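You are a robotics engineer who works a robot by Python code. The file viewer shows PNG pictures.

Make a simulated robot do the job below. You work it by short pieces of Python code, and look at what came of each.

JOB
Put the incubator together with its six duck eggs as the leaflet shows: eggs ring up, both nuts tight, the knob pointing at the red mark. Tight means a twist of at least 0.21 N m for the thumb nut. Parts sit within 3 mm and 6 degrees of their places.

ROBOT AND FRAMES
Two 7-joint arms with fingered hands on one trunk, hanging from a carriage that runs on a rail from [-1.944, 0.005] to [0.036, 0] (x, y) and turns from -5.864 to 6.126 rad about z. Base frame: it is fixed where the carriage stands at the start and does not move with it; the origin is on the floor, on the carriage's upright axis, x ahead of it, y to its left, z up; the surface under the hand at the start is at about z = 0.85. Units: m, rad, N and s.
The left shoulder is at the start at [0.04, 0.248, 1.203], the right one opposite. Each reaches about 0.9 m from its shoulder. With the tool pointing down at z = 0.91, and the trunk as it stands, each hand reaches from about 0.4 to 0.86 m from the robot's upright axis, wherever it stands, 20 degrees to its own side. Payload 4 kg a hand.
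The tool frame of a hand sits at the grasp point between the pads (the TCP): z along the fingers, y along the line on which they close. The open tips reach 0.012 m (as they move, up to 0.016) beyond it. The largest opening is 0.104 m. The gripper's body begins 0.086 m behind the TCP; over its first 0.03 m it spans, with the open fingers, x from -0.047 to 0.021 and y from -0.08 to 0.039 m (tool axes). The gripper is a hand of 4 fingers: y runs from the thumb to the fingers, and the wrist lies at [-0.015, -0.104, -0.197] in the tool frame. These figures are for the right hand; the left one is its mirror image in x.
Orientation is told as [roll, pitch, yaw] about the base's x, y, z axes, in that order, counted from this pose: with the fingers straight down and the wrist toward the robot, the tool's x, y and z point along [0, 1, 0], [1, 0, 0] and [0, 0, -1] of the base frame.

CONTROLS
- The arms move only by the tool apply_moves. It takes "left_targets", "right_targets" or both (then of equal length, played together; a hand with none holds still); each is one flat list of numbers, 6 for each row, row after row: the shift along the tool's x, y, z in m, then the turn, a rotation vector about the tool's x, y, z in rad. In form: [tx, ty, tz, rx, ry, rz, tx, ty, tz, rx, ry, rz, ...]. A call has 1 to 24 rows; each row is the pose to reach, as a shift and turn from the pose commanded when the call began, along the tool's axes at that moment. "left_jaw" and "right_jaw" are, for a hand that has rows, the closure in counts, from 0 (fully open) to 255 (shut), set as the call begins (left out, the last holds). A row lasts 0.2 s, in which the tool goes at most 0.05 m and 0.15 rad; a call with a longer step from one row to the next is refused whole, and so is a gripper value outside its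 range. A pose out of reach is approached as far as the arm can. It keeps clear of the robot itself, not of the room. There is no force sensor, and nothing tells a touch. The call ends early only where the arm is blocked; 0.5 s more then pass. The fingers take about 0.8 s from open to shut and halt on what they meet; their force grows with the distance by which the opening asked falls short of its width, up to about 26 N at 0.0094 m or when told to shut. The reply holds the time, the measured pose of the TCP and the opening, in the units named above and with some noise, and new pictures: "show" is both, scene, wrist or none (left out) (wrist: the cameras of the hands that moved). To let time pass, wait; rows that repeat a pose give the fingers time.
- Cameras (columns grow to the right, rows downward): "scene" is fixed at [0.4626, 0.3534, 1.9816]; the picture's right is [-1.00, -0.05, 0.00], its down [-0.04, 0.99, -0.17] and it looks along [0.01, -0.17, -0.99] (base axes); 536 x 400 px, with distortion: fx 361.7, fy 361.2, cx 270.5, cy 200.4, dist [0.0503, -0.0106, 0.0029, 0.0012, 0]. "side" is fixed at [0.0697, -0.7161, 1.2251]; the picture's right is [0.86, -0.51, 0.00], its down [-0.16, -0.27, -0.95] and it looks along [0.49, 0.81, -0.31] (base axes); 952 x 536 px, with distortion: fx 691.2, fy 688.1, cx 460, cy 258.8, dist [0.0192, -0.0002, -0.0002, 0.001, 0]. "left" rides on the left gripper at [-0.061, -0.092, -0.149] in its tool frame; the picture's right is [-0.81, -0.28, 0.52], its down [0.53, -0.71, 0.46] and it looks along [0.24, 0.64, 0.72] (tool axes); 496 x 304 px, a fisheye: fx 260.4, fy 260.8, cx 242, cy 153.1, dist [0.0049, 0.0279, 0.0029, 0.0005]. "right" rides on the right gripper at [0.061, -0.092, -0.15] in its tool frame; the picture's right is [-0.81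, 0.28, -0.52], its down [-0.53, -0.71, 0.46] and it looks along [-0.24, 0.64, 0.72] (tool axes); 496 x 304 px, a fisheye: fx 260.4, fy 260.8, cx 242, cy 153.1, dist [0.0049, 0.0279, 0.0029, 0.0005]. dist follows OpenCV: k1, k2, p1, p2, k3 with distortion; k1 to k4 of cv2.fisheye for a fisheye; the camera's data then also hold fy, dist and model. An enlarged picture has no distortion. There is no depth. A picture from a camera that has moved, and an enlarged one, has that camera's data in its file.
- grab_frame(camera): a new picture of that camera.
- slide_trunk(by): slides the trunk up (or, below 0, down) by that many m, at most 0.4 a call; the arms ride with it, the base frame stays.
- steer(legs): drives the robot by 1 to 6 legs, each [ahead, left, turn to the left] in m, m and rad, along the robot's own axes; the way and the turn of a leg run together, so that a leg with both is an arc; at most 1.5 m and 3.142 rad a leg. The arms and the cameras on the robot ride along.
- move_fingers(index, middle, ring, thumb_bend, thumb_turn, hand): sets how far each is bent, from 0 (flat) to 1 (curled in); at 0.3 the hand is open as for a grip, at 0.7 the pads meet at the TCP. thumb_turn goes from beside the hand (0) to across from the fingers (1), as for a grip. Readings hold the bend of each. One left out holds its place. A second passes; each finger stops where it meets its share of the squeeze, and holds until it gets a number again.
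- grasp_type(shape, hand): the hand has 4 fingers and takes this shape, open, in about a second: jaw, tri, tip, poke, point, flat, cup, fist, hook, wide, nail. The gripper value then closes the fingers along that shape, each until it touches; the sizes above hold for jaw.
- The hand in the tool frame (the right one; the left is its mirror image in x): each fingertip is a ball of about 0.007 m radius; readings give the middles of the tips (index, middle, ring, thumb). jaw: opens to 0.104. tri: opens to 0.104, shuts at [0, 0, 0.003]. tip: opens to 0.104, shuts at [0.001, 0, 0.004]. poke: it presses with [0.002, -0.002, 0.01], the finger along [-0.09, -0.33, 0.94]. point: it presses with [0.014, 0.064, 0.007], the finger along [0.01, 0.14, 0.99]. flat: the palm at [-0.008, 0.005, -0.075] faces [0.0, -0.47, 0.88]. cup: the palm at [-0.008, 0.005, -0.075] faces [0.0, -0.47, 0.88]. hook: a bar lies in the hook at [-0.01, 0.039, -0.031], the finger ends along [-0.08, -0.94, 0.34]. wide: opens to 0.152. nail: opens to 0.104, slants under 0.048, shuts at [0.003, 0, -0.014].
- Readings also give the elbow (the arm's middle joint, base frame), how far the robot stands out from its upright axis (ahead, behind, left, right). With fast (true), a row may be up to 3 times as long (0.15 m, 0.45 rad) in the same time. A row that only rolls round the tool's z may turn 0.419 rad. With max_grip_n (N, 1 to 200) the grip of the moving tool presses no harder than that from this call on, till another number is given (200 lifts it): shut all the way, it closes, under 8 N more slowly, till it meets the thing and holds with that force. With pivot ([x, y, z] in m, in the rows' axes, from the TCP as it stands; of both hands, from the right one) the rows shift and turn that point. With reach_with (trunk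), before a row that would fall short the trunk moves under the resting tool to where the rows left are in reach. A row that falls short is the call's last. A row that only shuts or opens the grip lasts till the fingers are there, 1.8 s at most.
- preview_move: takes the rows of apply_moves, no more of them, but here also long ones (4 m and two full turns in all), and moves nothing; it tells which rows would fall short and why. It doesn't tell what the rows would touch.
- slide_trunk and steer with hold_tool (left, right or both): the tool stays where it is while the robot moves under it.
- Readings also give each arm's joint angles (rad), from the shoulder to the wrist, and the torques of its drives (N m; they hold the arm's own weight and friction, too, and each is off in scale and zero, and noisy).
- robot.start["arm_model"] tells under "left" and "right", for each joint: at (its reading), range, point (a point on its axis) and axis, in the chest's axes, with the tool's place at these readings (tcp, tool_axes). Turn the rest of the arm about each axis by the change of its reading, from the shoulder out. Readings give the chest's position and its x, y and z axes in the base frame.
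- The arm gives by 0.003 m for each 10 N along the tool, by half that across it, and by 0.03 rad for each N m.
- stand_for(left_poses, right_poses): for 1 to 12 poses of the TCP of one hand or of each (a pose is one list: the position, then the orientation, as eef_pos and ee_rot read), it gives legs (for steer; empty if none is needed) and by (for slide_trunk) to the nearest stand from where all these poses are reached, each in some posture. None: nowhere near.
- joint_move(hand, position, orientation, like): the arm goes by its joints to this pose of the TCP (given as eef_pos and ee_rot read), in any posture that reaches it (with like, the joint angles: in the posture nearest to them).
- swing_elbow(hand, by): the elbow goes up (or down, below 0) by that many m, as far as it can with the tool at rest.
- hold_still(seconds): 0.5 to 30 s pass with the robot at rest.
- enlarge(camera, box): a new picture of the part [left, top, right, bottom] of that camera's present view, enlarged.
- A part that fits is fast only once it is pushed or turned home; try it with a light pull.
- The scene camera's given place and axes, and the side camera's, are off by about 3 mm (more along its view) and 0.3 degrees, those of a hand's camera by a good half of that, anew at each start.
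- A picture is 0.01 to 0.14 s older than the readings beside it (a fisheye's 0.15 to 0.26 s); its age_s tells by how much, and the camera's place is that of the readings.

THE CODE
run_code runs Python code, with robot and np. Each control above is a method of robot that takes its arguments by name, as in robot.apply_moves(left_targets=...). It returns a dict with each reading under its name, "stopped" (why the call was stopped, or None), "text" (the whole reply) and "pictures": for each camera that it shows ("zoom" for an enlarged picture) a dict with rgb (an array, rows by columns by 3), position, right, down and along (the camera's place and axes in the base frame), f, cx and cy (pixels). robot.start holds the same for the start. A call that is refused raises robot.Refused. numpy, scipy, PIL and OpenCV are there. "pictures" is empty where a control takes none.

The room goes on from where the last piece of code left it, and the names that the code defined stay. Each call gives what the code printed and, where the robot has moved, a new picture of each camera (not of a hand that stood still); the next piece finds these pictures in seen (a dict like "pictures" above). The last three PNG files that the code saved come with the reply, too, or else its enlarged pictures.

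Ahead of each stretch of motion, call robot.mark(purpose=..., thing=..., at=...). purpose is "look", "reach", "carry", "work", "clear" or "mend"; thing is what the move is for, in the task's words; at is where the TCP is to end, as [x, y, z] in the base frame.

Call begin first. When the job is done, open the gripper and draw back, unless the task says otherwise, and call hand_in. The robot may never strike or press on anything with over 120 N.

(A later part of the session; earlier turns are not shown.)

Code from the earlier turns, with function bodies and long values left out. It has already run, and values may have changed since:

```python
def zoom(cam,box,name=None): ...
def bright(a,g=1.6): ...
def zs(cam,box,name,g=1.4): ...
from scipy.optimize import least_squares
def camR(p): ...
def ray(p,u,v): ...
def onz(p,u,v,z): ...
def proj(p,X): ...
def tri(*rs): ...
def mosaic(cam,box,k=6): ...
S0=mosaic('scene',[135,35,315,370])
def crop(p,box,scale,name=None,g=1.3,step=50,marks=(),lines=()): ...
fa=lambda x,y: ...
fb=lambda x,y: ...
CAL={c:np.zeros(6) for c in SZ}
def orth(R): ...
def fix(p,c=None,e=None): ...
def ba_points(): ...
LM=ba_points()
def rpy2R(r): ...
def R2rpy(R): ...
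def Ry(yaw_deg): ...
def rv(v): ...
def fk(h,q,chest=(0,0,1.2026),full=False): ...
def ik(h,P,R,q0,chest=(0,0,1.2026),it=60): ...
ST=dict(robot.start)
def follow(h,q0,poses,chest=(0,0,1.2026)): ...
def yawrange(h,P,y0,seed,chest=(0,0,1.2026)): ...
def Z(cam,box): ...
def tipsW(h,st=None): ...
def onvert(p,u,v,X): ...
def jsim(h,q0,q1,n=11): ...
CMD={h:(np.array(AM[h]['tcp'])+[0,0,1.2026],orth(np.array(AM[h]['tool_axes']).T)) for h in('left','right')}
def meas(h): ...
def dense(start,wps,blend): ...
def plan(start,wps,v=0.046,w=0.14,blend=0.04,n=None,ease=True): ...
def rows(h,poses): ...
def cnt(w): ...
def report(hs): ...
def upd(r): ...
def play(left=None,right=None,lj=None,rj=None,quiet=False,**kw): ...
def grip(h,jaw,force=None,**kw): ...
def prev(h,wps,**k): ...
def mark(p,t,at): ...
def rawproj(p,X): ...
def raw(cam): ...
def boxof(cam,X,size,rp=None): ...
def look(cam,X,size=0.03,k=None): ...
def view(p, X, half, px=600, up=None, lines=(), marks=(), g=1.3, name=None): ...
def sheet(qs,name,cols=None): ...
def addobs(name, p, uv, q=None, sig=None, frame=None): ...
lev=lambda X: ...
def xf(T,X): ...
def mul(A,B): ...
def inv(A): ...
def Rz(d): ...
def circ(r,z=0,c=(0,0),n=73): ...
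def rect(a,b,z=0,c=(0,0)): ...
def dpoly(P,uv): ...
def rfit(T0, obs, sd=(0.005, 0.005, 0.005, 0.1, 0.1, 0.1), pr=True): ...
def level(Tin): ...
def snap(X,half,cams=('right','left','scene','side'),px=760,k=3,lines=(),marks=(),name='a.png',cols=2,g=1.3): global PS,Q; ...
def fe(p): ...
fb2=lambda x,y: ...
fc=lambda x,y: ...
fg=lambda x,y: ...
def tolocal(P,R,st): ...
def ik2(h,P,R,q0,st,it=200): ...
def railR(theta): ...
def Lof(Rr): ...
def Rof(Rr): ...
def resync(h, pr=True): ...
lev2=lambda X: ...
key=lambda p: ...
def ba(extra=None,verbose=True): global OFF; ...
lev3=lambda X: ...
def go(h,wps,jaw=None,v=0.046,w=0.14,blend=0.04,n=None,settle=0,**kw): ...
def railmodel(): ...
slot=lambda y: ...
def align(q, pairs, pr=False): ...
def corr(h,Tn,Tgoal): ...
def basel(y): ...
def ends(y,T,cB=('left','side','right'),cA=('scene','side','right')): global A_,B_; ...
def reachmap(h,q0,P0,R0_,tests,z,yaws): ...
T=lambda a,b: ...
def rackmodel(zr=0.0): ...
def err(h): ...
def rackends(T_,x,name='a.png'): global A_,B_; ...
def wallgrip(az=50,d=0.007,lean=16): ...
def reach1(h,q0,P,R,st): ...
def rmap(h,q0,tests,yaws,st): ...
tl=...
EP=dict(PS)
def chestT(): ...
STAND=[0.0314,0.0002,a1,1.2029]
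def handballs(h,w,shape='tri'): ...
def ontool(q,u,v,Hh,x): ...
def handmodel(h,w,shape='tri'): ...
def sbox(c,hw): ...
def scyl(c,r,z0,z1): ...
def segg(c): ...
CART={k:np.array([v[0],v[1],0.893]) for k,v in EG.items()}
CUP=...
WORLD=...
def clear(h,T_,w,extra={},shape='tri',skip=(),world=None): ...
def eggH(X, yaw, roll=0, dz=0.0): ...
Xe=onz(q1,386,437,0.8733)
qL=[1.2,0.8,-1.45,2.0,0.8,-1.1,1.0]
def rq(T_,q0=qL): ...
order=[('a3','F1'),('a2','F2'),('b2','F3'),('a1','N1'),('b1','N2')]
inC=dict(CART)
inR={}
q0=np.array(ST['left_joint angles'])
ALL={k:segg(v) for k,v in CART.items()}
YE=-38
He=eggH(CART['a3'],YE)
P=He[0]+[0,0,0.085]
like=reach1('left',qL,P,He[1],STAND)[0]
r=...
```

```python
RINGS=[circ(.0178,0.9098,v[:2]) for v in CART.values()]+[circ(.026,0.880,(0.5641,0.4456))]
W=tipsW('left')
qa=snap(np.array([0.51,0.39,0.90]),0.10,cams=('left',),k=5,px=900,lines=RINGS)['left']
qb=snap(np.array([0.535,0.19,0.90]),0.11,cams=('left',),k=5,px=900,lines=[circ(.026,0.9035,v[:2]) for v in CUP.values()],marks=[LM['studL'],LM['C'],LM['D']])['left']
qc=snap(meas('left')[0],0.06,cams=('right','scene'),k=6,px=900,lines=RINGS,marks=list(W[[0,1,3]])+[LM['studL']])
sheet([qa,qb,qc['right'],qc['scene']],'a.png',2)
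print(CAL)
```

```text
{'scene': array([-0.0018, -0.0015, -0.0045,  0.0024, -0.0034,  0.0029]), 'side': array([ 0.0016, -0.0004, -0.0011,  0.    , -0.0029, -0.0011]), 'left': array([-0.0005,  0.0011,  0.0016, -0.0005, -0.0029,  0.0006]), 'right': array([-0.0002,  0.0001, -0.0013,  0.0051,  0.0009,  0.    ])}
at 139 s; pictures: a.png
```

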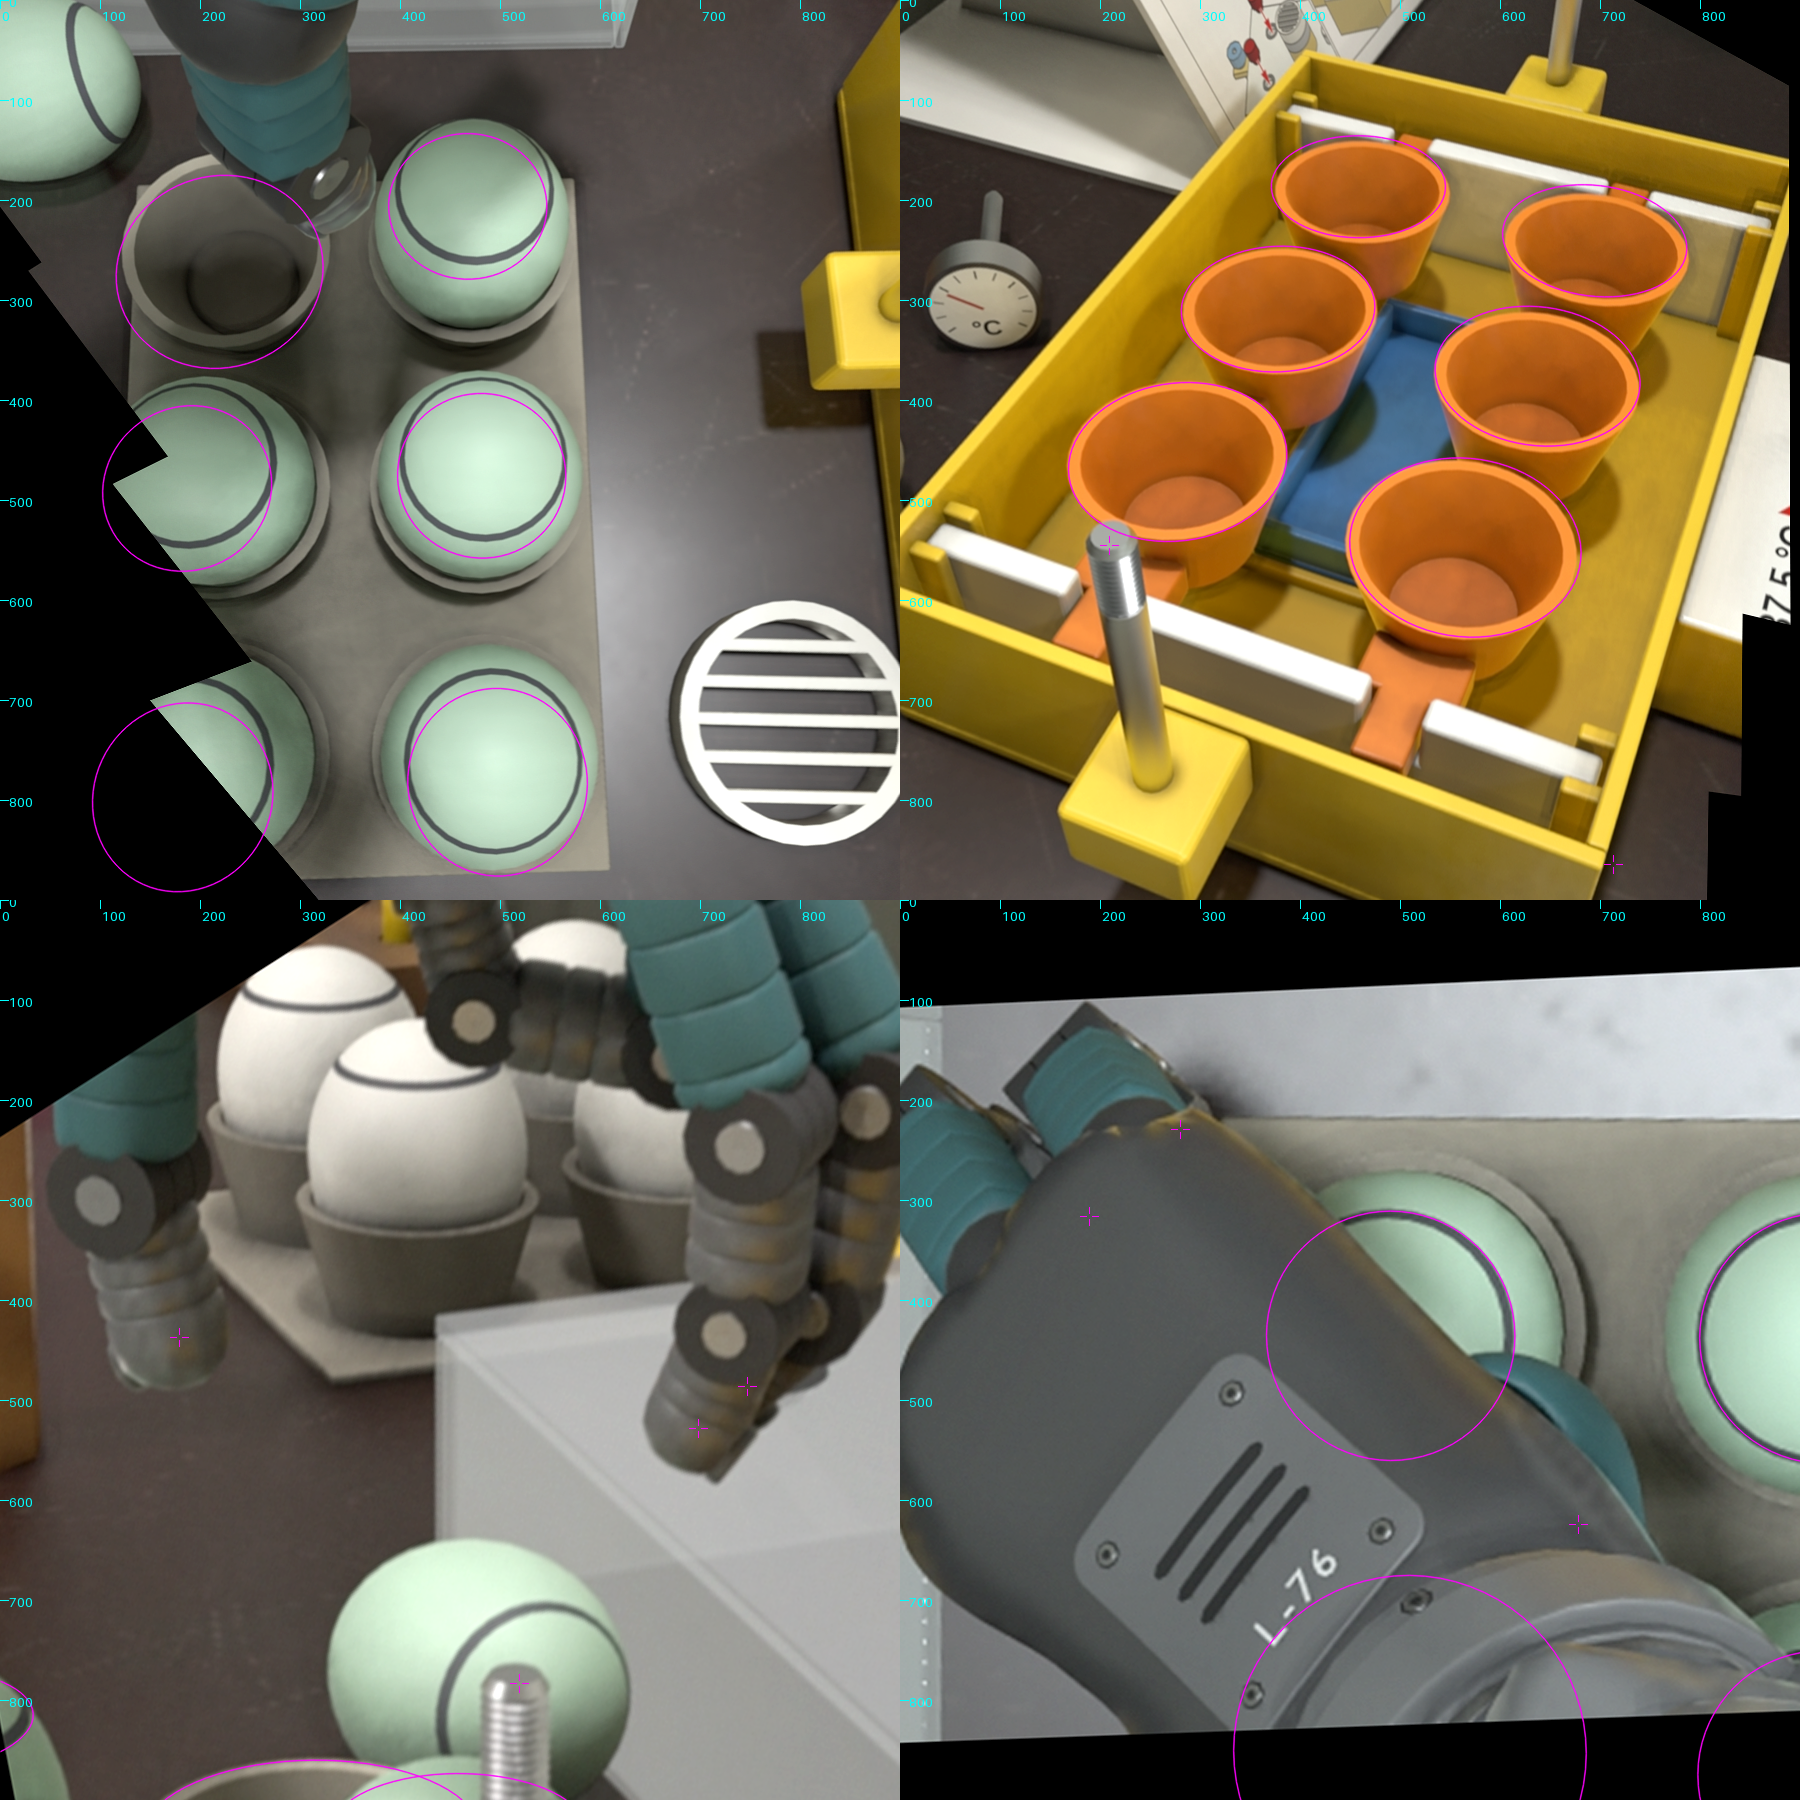

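```python
go('left',[He],jaw=cnt(0.060),v=0.035,settle=2)
def eggmodel():
    zs=np.array([.0255,.022,.0168,.008,0,-.01,-.02,-.028]); rs=np.where(zs>0,.0233*np.sqrt(1-(zs/.027)**2),.0233*np.sqrt(1-(zs/.034)**2))
    return zs,rs
W=tipsW('left')
qa=snap(CART['a3'],0.06,cams=('left','right'),k=5,px=900,lines=RINGS+[circ(.0233,.893,CART['a3'][:2])],marks=list(W[[0,1,3]]))
```

```text
MSG ["left joints allow a turn about the tool's z of: [2.618, -3.142]"]
left t 140.1 P [0.5668 0.3835 0.8961] rpy [ -0.2   0.1 -37.9] err mm [ 3.1 -0.5 -0.2] deg [-0.07  0.2   0.07] w 0.0607 q [1.07, 1.351, -1.293, 1.733, 1.676, -0.77, -0.405]
   tips [[-0.0089, 0.0363, 0.0036], [0.0078, 0.0389, 0.0036], [0.0249, -0.0071, -0.0559], [-0.0003, -0.0383, 0.0024]] bend [0.47, 0.46, 0.95, 0.46, 1.0] tq [11.34, 6.22, 8.43, 0.74, 0.18, 0.67, -0.02]
at 140 s; pictures: scene, left, side, a.png
```

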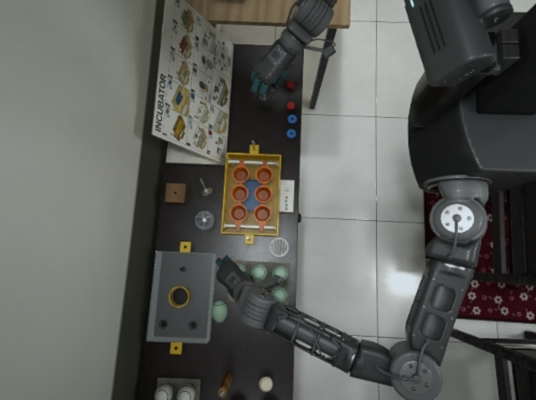

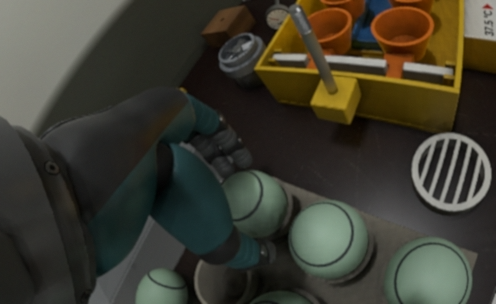

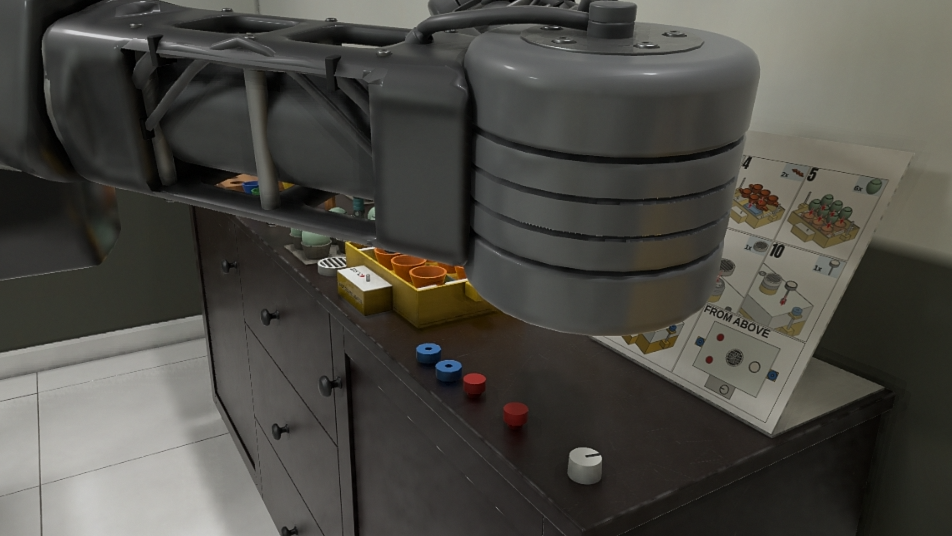

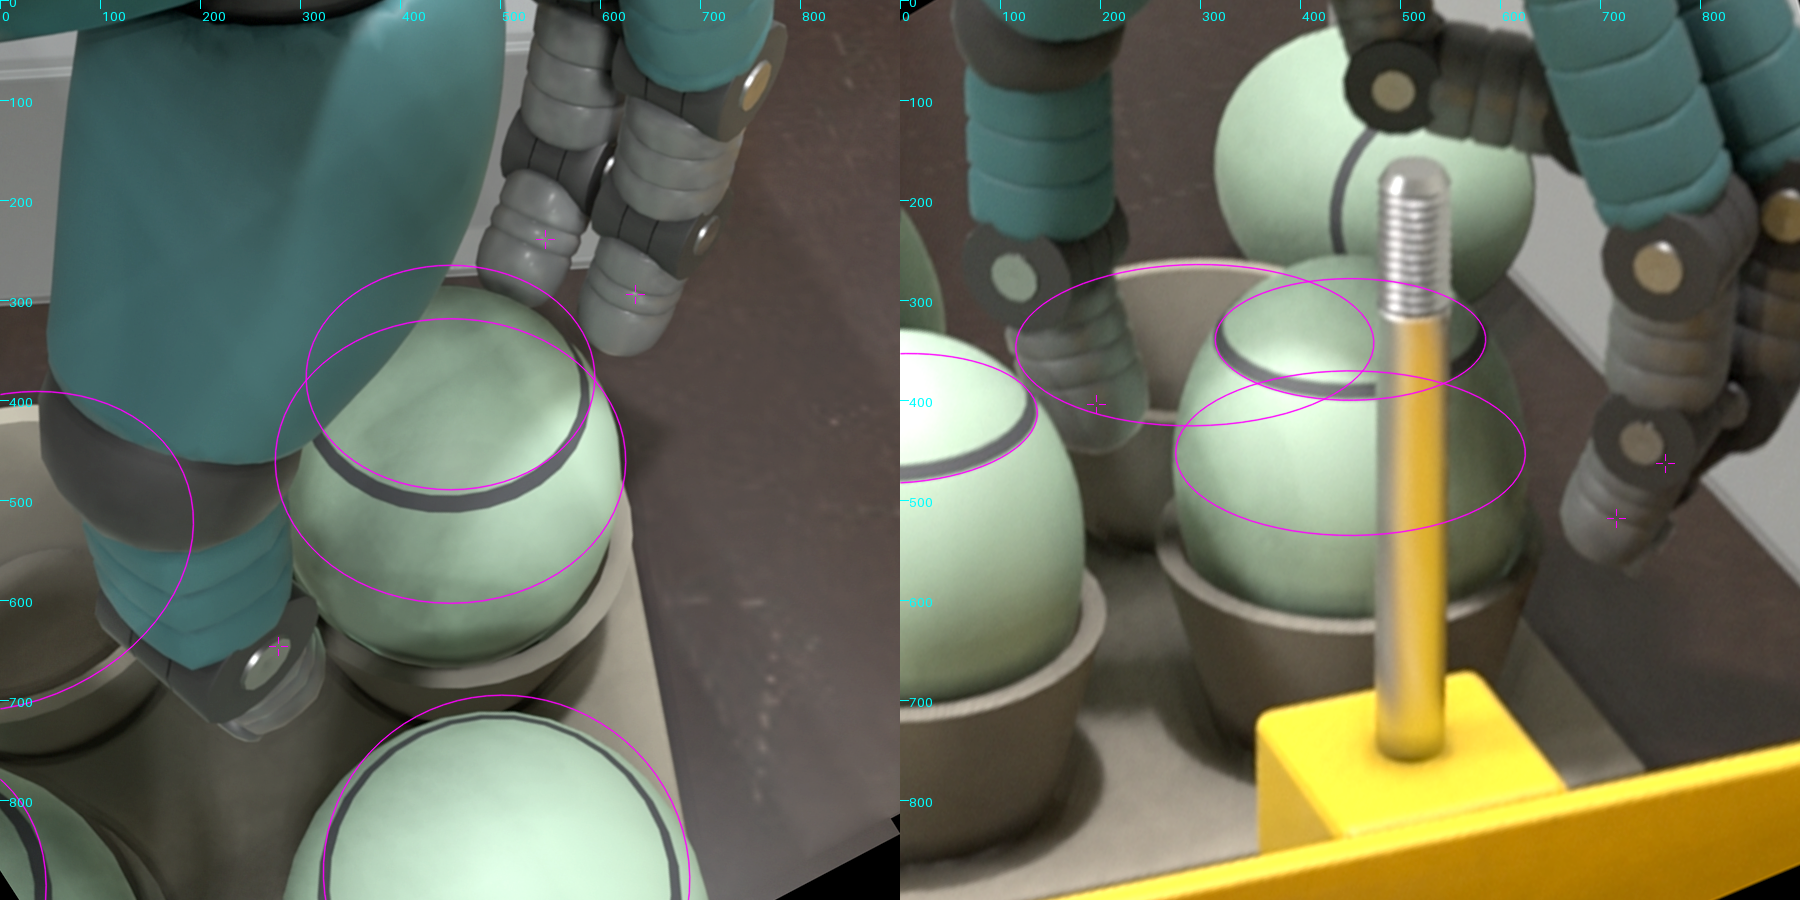

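```python
def trim(h,Pgoal,gain=1.0,tol=0.001):
    e=meas(h)[0]-Pgoal
    if np.linalg.norm(e)>tol:
        play(**{h:[(CMD[h][0]-gain*e,CMD[h][1])]},quiet=True)
    print('trim',np.round(e*1000,1),'->',np.round((meas(h)[0]-Pgoal)*1000,1))
import builtins
_play=play
def play(left=None,right=None,lj=None,rj=None,quiet=False,**kw):
    T_={h:p for h,p in(('left',left),('right',right)) if p}; N=max(len(p) for p in T_.values())
    T_={h:p+[p[-1]]*(N-len(p)) for h,p in T_.items()}
    for i in range(0,N,24):
        a=dict(kw)
        for h,p in T_.items():
            a[h+'_targets']=rows(h,p[i:i+24]); j=lj if h=='left' else rj
            if j is not None and i==0: a[h+'_jaw']=j
        r=robot.apply_moves(**a); upd(r)
        for h,p in T_.items(): CMD[h]=p[i:i+24][-1]
        extra=[l for l in r['text'].split('\n') if not any(l.startswith(k) for k in('time','left_','right_','trunk travel','robot x','stands out','chest ','left joints allow','right joints allow'))]
        if extra: print('MSG',extra)
        if r.get('stopped'): report(T_); raise RuntimeError('stopped')
    if not quiet: report(T_)
    return r
trim('left',He[0]+[0.0004,0,0])
grip('left',255,8)
W=tipsW('left')
qa=snap(CART['a3'],0.06,cams=('left','right'),k=5,px=900,lines=RINGS+[circ(.0233,.893,CART['a3'][:2])],marks=list(W[[0,1,3]]))
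```

```text
trim [ 2.7 -0.5 -0.2] -> [-1.7 -0.3 -1.9]
left t 142.4 P [0.5627 0.3837 0.8945] rpy [ -0.2   0.1 -37.9] err mm [ 1.7 -0.7 -2. ] deg [-0.07  0.2   0.07] w 0.0397 q [1.065, 1.361, -1.293, 1.744, 1.677, -0.766, -0.405]
   tips [[-0.0088, 0.0262, 0.0033], [0.0087, 0.0264, 0.0049], [0.0252, -0.0066, -0.0599], [0.0, -0.0291, 0.0034]] bend [0.55, 0.55, 0.98, 0.54, 1.0] tq [9.76, 6.35, 8.44, 0.48, 0.19, 0.37, 0.04]
at 142 s; pictures: scene, left, side, a.png
```

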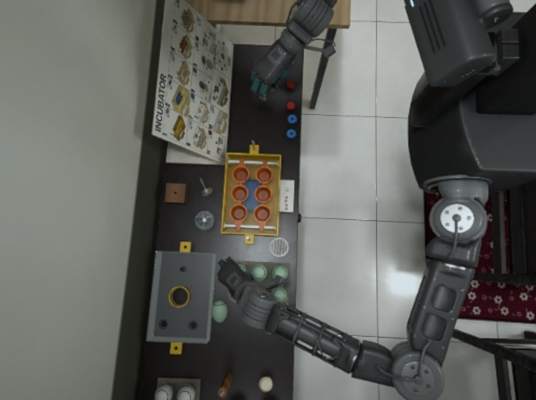

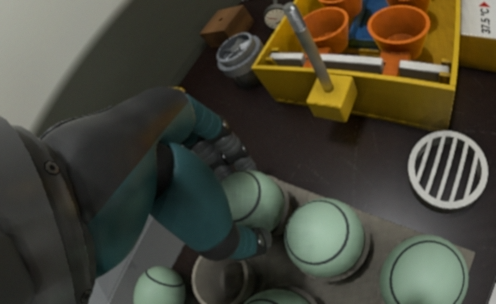

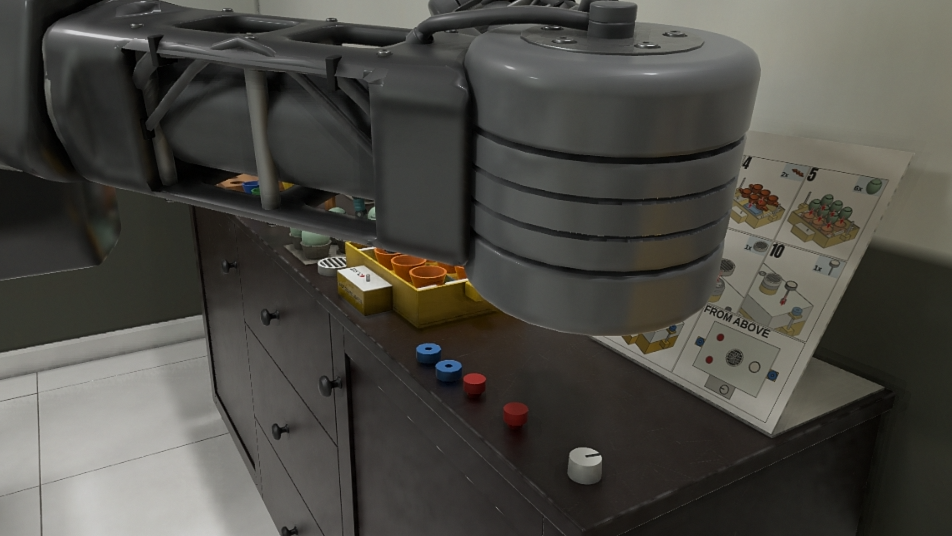

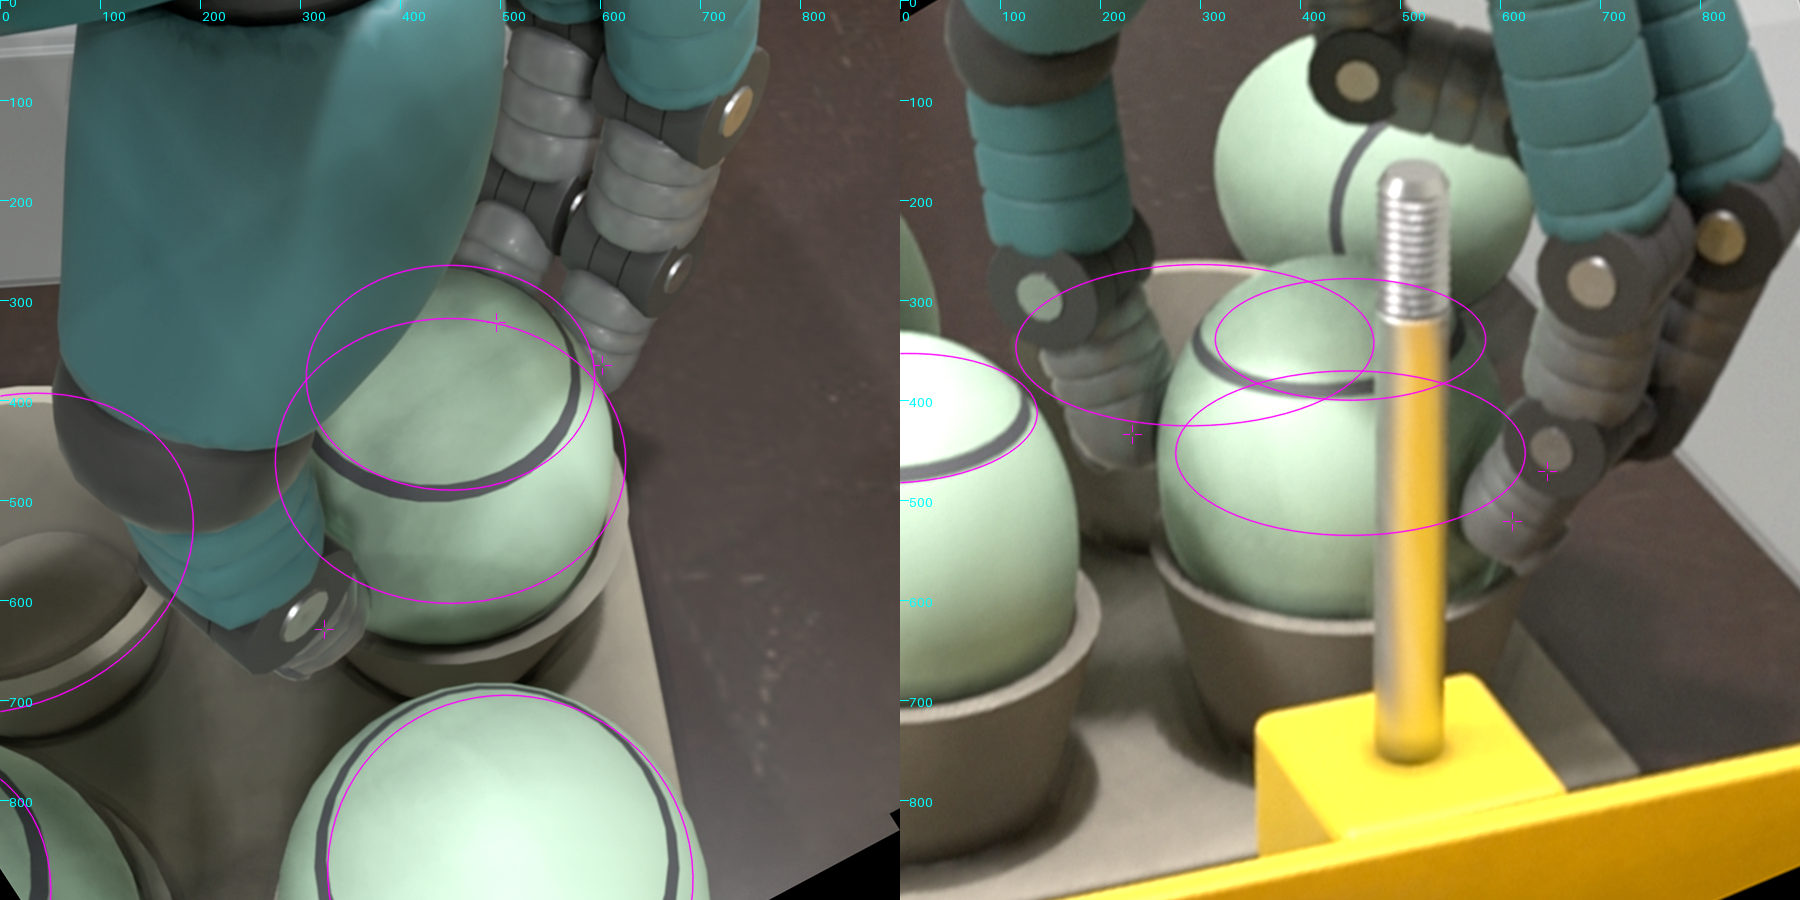

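```python
from scipy.ndimage import map_coordinates, gaussian_filter
ZR,RR=0.0168,0.0179
def axR(a):
    a=np.array(a)/np.linalg.norm(a); v=np.cross([0,0,1.],a); s_=np.linalg.norm(v)
    return rv(v/s_*np.arctan2(s_,a[2])) if s_>1e-9 else np.eye(3)
def ringpts(q,T_,span=0.004,n=90):
    im=gaussian_filter(q['rgb'].astype(float),(1,1,0)); g=im.mean(2)
    C=xf(T_,circ(RR,ZR,n=n+1))[:-1]; ctr=xf(T_,[0,0,ZR*0.25]); N=C-ctr; N/=np.linalg.norm(N,axis=1)[:,None]
    V=q['position']-C; V/=np.linalg.norm(V,axis=1)[:,None]; vis=(N*V).sum(1)>0.2
    uv=np.array([proj(q,c) for c in C]); t=np.roll(uv,-1,0)-np.roll(uv,1,0); t/=np.linalg.norm(t,axis=1)[:,None]; nn=np.stack([t[:,1],-t[:,0]],1)
    ppm=q['f']/np.linalg.norm(T_[0]-q['position']); s_=np.arange(-span*ppm,span*ppm,0.5); hw=max(3,int(0.0019*ppm*2)); out=[]
    for i in np.where(vis)[0]:
        P_=uv[i]+s_[:,None]*nn[i]; pr=map_coordinates(g,[P_[:,1],P_[:,0]],order=1)
        j=hw+np.argmin(pr[hw:-hw]-np.minimum(pr[:-2*hw],pr[2*hw:])); lo=min(pr[j-hw],pr[j+hw])
        if pr[j]>0.72*lo: continue
        ok=True
        for jj in(j-hw,j+hw):
            c=[map_coordinates(im[...,k],[[P_[jj,1]],[P_[jj,0]]],order=1)[0] for k in range(3)]
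            ok&=(c[1]>c[0]*1.03)and(c[1]>c[2]*1.03)and(c[0]>0.72*c[1])
        if not ok: continue
        w_=np.clip(lo*0.9-pr[j-hw:j+hw+1],0,None); out.append((P_[j-hw:j+hw+1]*w_[:,None]).sum(0)/w_.sum())
    return np.array(out).reshape(-1,2)
def eggfit(T0,views,free=(),sdp=0.004,it=3,pr=True,span=0.005):
    T_=T0; offs={}
    for k in range(it):
        V={c:dict(q,cx=q['cx']+offs.get(c,[0,0])[0],cy=q['cy']+offs.get(c,[0,0])[1]) for c,q in views.items()}
        pts={c:ringpts(q,T_,span if k<it-1 else 0.003) for c,q in V.items()}
        def TT(x): 
            R=rv([x[3],x[4],0]) @T0[1] if abs(T0[1][2,2])>.7 else T0[1]@rv([x[3],x[4],0]); return (T0[0]+x[:3],R)
        def res(x):
            Tx=TT(x); r=[]
            for i,(c,q) in enumerate(views.items()):
                ppm=q['f']/np.linalg.norm(Tx[0]-q['position']); poly=proj(q,xf(Tx,circ(RR,ZR,n=181)))+x[5+2*i:7+2*i]*ppm
                r+=[dpoly(poly,p)/ppm/0.00012 for p in pts[c]]+list(x[5+2*i:7+2*i]/(0.0015 if c in free else 0.0001))
            return np.array(r+list(x[:3]/sdp)+list(x[3:5]/0.3))
        s_=least_squares(res,np.zeros(5+2*len(views)),x_scale=[.001]*3+[.02]*2+[.001]*2*len(views),loss='soft_l1'); T_=TT(s_.x)
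        offs={c:s_.x[5+2*i:7+2*i]*q['f']/np.linalg.norm(T_[0]-q['position']) for i,(c,q) in enumerate(views.items())}
    a=T_[1][:,2]
    if pr: print('egg',T_[0],'axis lean x,y deg',np.round(np.degrees(np.arcsin(a[:2])),1),'z',round(a[2],3),'n',{c:len(p) for c,p in pts.items()},'rms',round(float(np.sqrt(np.mean(s_.fun**2)))*.12,2),'offs',np.round(s_.x[5:]*1000,1))
    return T_
T_=eggfit((CART['a3']+[-.002,.001,0],np.eye(3)),qa,free=('right',))
T_=eggfit((CART['a3']+[-.002,.001,0],np.eye(3)),{'left':qa['left']})
for k in('a2','a1','b2'):
    T_=eggfit((CART[k],np.eye(3)),{'scene':view(S0,CART[k],.035,500),'side':view(EP['side'],CART[k],.035,500)})
```

```text
egg [0.5666 0.386  0.8922] axis lean x,y deg [-4.  -0.8] z 0.997 n {'left': 38, 'right': 25} rms 0.09 offs [ 0.  -0.  -3.1 -1.6]
egg [0.5669 0.3858 0.8916] axis lean x,y deg [-3.9 -0.6] z 0.998 n {'left': 39} rms 0.1 offs [-0. -0.]
egg [0.5032 0.3842 0.8728] axis lean x,y deg [-0.4  1. ] z 1.0 n {'scene': 90, 'side': 41} rms 2.04 offs [ -0.1  -0.1  -0.3 -20. ]
egg [0.4397 0.3846 0.872 ] axis lean x,y deg [ 0.3 -0. ] z 1.0 n {'scene': 90, 'side': 40} rms 2.15 offs [  0.   -0.    0.  -21.1]
egg [0.5017 0.4437 0.891 ] axis lean x,y deg [3.8 8.9] z 0.986 n {'scene': 90, 'side': 37} rms 0.31 offs [-0.  -0.  -0.  -0.1]
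at 142 s; pictures: none, as the robot has not moved
```

```python
def eggfit(T0,views,free=(),sdp=0.004,it=3,pr=True,span=0.005,fr=0.0015):
    T_=T0; offs={}
    for k in range(it):
        V={c:dict(q,cx=q['cx']+offs.get(c,[0,0])[0],cy=q['cy']+offs.get(c,[0,0])[1]) for c,q in views.items()}
        pts={c:ringpts(q,T_,span if k<it-1 else 0.003) for c,q in V.items()}
        def TT(x): return (T0[0]+x[:3],T0[1]@rv([x[3],x[4],0]))
        def res(x,raw=False):
            Tx=TT(x); r=[]; pri=[]
            for i,(c,q) in enumerate(views.items()):
                ppm=q['f']/np.linalg.norm(Tx[0]-q['position']); poly=proj(q,xf(Tx,circ(RR,ZR,n=181)))+x[5+2*i:7+2*i]*ppm
                r+=[dpoly(poly,p)/ppm/0.00015 for p in pts[c]]; pri+=list(x[5+2*i:7+2*i]/(fr if c in free else 0.00005)*3)
            r=np.array(r)
            if raw: return r*.15
            return np.concatenate([np.sign(r)*np.sqrt(2*(np.sqrt(1+r*r)-1)),pri,3*x[:3]/sdp,x[3:5]/0.3])
        s_=least_squares(res,np.zeros(5+2*len(views)),x_scale=[.001]*3+[.02]*2+[.001]*2*len(views)); T_=TT(s_.x)
        offs={c:s_.x[5+2*i:7+2*i]*q['f']/np.linalg.norm(T_[0]-q['position']) for i,(c,q) in enumerate(views.items())}
    a=T_[1][:,2]
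    if pr: print('egg',T_[0],'axis lean x,y deg',np.round(np.degrees(np.arcsin(a[:2])),1),'z',round(a[2],3),'n',{c:len(p) for c,p in pts.items()},'med',round(float(np.median(np.abs(res(s_.x,True)))),2),'offs',np.round(s_.x[5:]*1000,1))
    return T_
for k in('a1','a2','b1'):
    q=view(S0,CART[k],.035,500); p=ringpts(q,(CART[k],np.eye(3))); X=np.array([onz(q,*u,0.9098) for u in p]); print(k,X.mean(0),np.linalg.norm(X-X.mean(0),axis=1).mean())
RR=0.0176
for k in('a2','a1','b2'):
    T_=eggfit((CART[k],np.eye(3)),{'scene':view(S0,CART[k],.035,500),'side':view(EP['side'],CART[k],.035,500)})
T_=eggfit((CART['a3']+[-.002,.001,0],np.eye(3)),qa,free=('right',))
T_=eggfit((CART['a2'],np.eye(3)),{'left':view(look('left',CART['a2'],.035,5),CART['a2'],.035,500),'right':view(look('right',CART['a2'],.035,5),CART['a2'],.035,500)},free=('right',))
```

```text
a1 [0.4402 0.3839 0.9098] 0.017404461307971825
a2 [0.5024 0.3838 0.9098] 0.017409823419383443
b1 [0.4404 0.4462 0.9098] 0.017401563331758765
egg [0.5026 0.3836 0.8934] axis lean x,y deg [-0.5  0.7] z 1.0 n {'scene': 90, 'side': 41} med 0.18 offs [-0. -0. -0. -0.]
egg [0.4405 0.3839 0.8936] axis lean x,y deg [-0.8  0.2] z 1.0 n {'scene': 90, 'side': 41} med 0.19 offs [-0. -0. -0. -0.]
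egg [0.5027 0.4456 0.8934] axis lean x,y deg [-0.1  1.4] z 1.0 n {'scene': 90, 'side': 41} med 0.17 offs [-0. -0. -0. -0.]
egg [0.5644 0.3862 0.8948] axis lean x,y deg [-3.8 -1. ] z 0.998 n {'left': 39, 'right': 26} med 0.03 offs [-0.  -0.  -1.3  0.6]
egg [0.5046 0.3847 0.891 ] axis lean x,y deg [-0.3  0. ] z 1.0 n {'left': 58, 'right': 42} med 0.03 offs [ 0. -0. -3. -2.]
at 142 s; pictures: 1281_zoom.png, 1282_zoom.png, 1284_zoom.png
```

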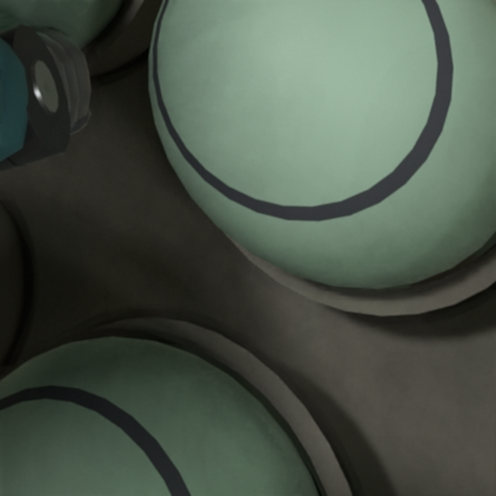

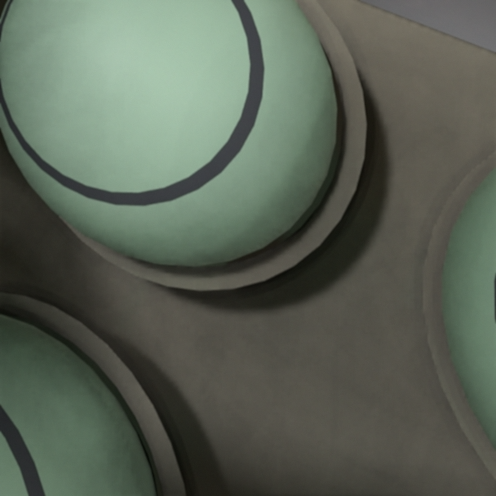

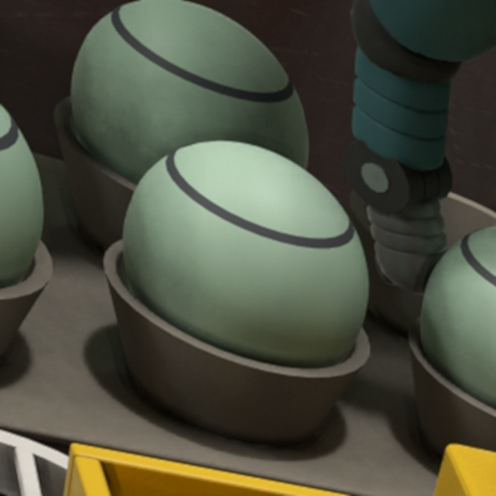

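```python
RR=0.0174
def eggnow(h,X,cams=('left','right'),R0=np.eye(3),name='a.png',show=True,**k):
    V={c:view(look(c,X,.04,5 if c in('left','right') else None),X,.04,560) for c in cams}
    T_=eggfit((np.array(X,float),R0),V,free=[c for c in cams if c!=h],**k)
    if show:
        W=tipsW(h) if h else []
        L=[xf(T_,circ(RR,ZR)),xf(T_,circ(.0233,0)),xf(T_,[[0,0,.027],[0,0,-.034]])]
        sheet([dict(q,img=crop(q,[0,0,560,560],1,None,g=1.3,step=100,lines=L,marks=[w for w in W[[0,1,3]]] if h else [])) for q in V.values()],name,len(V))
    return T_
Te=eggnow('left',CART['a3']+[-.001,.001,0],show=False); print('in hand',mul(inv(meas('left')),Te)[0])
mark('carry','egg',CUP['F1']+[0,0,.003])
P,R=CMD['left']
go('left',[(P+[0,0,0.016],R)],v=0.01,settle=2)
Te=eggnow('left',Te[0]+[0,0,0.016]); Ge=mul(inv(meas('left')),Te); print('in hand',Ge[0],Ge[1][:,2])
```

```text
egg [0.564  0.3857 0.8944] axis lean x,y deg [-2.9  0.3] z 0.999 n {'left': 41, 'right': 26} med 0.02 offs [-0.  -0.  -1.2  0.7]
in hand [ 0.0024 -0.0002  0.0001]
left t 143.6 P [0.5614 0.3845 0.9123] rpy [ -0.2   0.1 -37.9] err mm [ 0.4  0.1 -0.2] deg [-0.07  0.2   0.07] w 0.0393 q [1.084, 1.377, -1.272, 1.765, 1.681, -0.801, -0.389]
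   tips [[-0.009, 0.0259, 0.0045], [0.0076, 0.0265, 0.0041], [0.0243, -0.0058, -0.066], [0.0, -0.0291, 0.0034]] bend [0.55, 0.55, 1.0, 0.54, 1.0] tq [10.63, 5.78, 9.04, 1.11, 0.29, 0.7, -0.01]
egg [0.5599 0.3851 0.9107] axis lean x,y deg [-1.9  0.5] z 0.999 n {'left': 42, 'right': 28} med 0.03 offs [ 0.   0.   0.3 -0.7]
in hand [-0.0004 -0.0015  0.0016] [-0.0168 -0.0335 -0.9993]
at 144 s; pictures: scene, left, side, a.png
```

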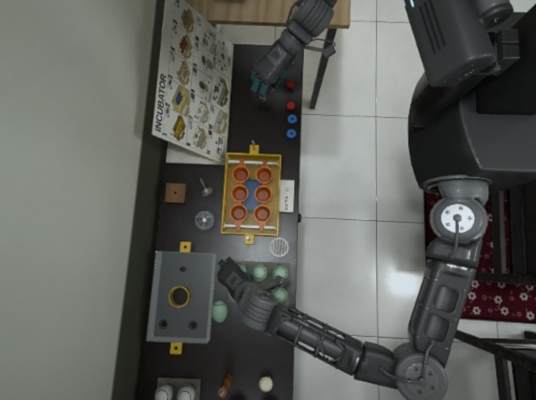

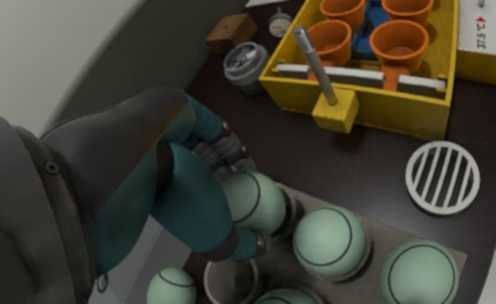

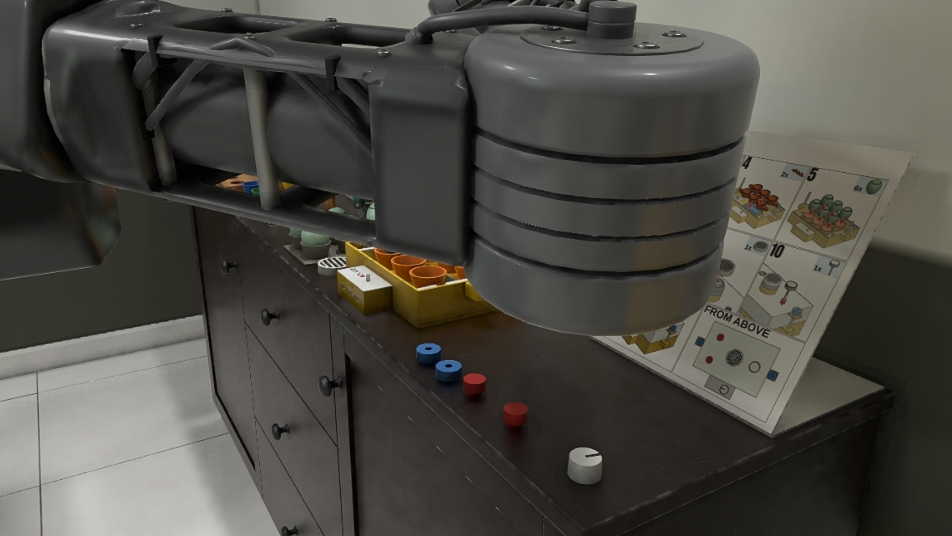

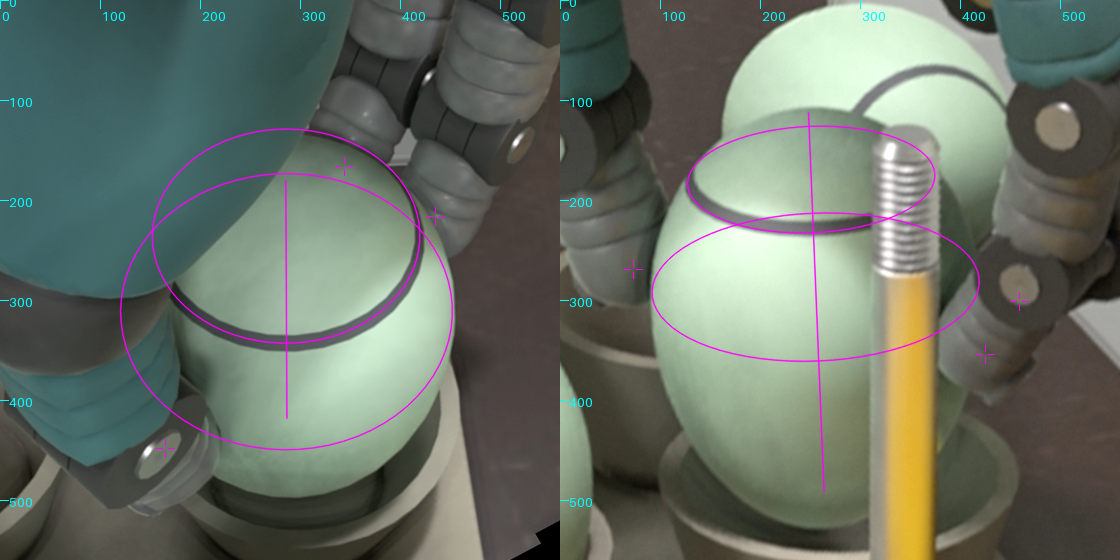

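```python
EB=np.array([[0,0,0,.0233],[0,0,.006,.021],[0,0,-.008,.022],[0,0,-.016,.018]])
def pathclear(h,wps,w,extra={},G=None,skip=(),skipo=(),balls=EB,start=None,shape='tri',**k):
    p=plan(start or CMD[h],wps,v=0.01,w=0.05,**k); best=min((clear(h,T_,w,extra,shape=shape,skip=skip)+(i,) for i,T_ in enumerate(p)))
    bo=None
    if G is not None:
        bo=min((round(1000*float((f(xf(mul(T_,G),balls[:,:3]))-balls[:,3]).min()),1),n,i) for i,T_ in enumerate(p) for n,f in {**WORLD,**extra}.items() if n not in skipo)
    print('clear hand',best,'load',bo,'of',len(p))
def eggplace(Ge,X,yaw,roll=0):
    # hand pose that stands the held egg upright with its middle at X
    R=eggH(X,yaw,roll)[1]; a=R@Ge[1][:,2]; R=axR(a).T@R
    return (np.array(X)-R@Ge[0],R)
inC={k:v for k,v in CART.items() if k!='a3'}; inR={}
def obst(): return {**{k:segg(v) for k,v in inC.items()},**{k:segg(v) for k,v in inR.items()}}
Hp=eggplace(Ge,CUP['F1'],YE); P,R=CMD['left']
wps=[(np.array([P[0],P[1],1.01]),R),(np.array([0.58,0.24,1.015]),Hp[1]),(np.array([Hp[0][0],Hp[0][1],1.0]),Hp[1]),(Hp[0]+[-0.001,0,0.014],Hp[1])]
pathclear('left',wps,0.04,obst(),Ge,skip=('base',),skipo=('base','carton'),blend=0.05)
prev('left',wps,blend=0.05)
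go('left',wps,v=0.044,blend=0.05,settle=3)
Te=eggnow('left',mul(meas('left'),Ge)[0]); Ge=mul(inv(meas('left')),Te); print('in hand',Ge[0],Ge[1][:,2])
snap(CUP['F1']-[0,0,.01],0.07,cams=('left','right'),k=4,px=800,lines=[circ(.026,0.9035,v[:2]) for v in CUP.values()],marks=[LM['studR'],LM['B']],name='b.png')
```

```text
clear hand (14.8, 'a2', 0) load (14.4, 'a2', 0) of 45
11 every row is in reach
left fingertips at the last pose, as now bent (base frame): [[0.587, 0.067, 0.927], [0.597, 0.08, 0.927], [0.586, 0.112, 0.998], [0.549, 0.107, 0.93]]
left t 146.9 P [0.5706 0.0883 0.9332] rpy [ -1.    1.7 -38.3] err mm [-1.3 -1.3  1.2] deg [-0.17 -0.19 -0.26] w 0.0381 q [1.274, 0.792, -1.41, 1.887, 1.1, -1.016, 0.482]
   tips [[-0.009, 0.0259, 0.0045], [0.0085, 0.0261, 0.0043], [0.0259, -0.0037, -0.0661], [0.0, -0.0291, 0.0034]] bend [0.55, 0.56, 1.0, 0.54, 1.0] tq [15.53, 0.78, 8.89, 1.43, -0.17, 0.72, 0.01]
egg [0.5696 0.0893 0.929 ] axis lean x,y deg [-0.1  1. ] z 1.0 n {'left': 38, 'right': 40} med 0.02 offs [-0.   0.   0.9 -0.3]
in hand [ 0.0003 -0.0013  0.0043] [-0.004  -0.0409 -0.9992]
at 147 s; pictures: scene, left, side, a.png, b.png
```

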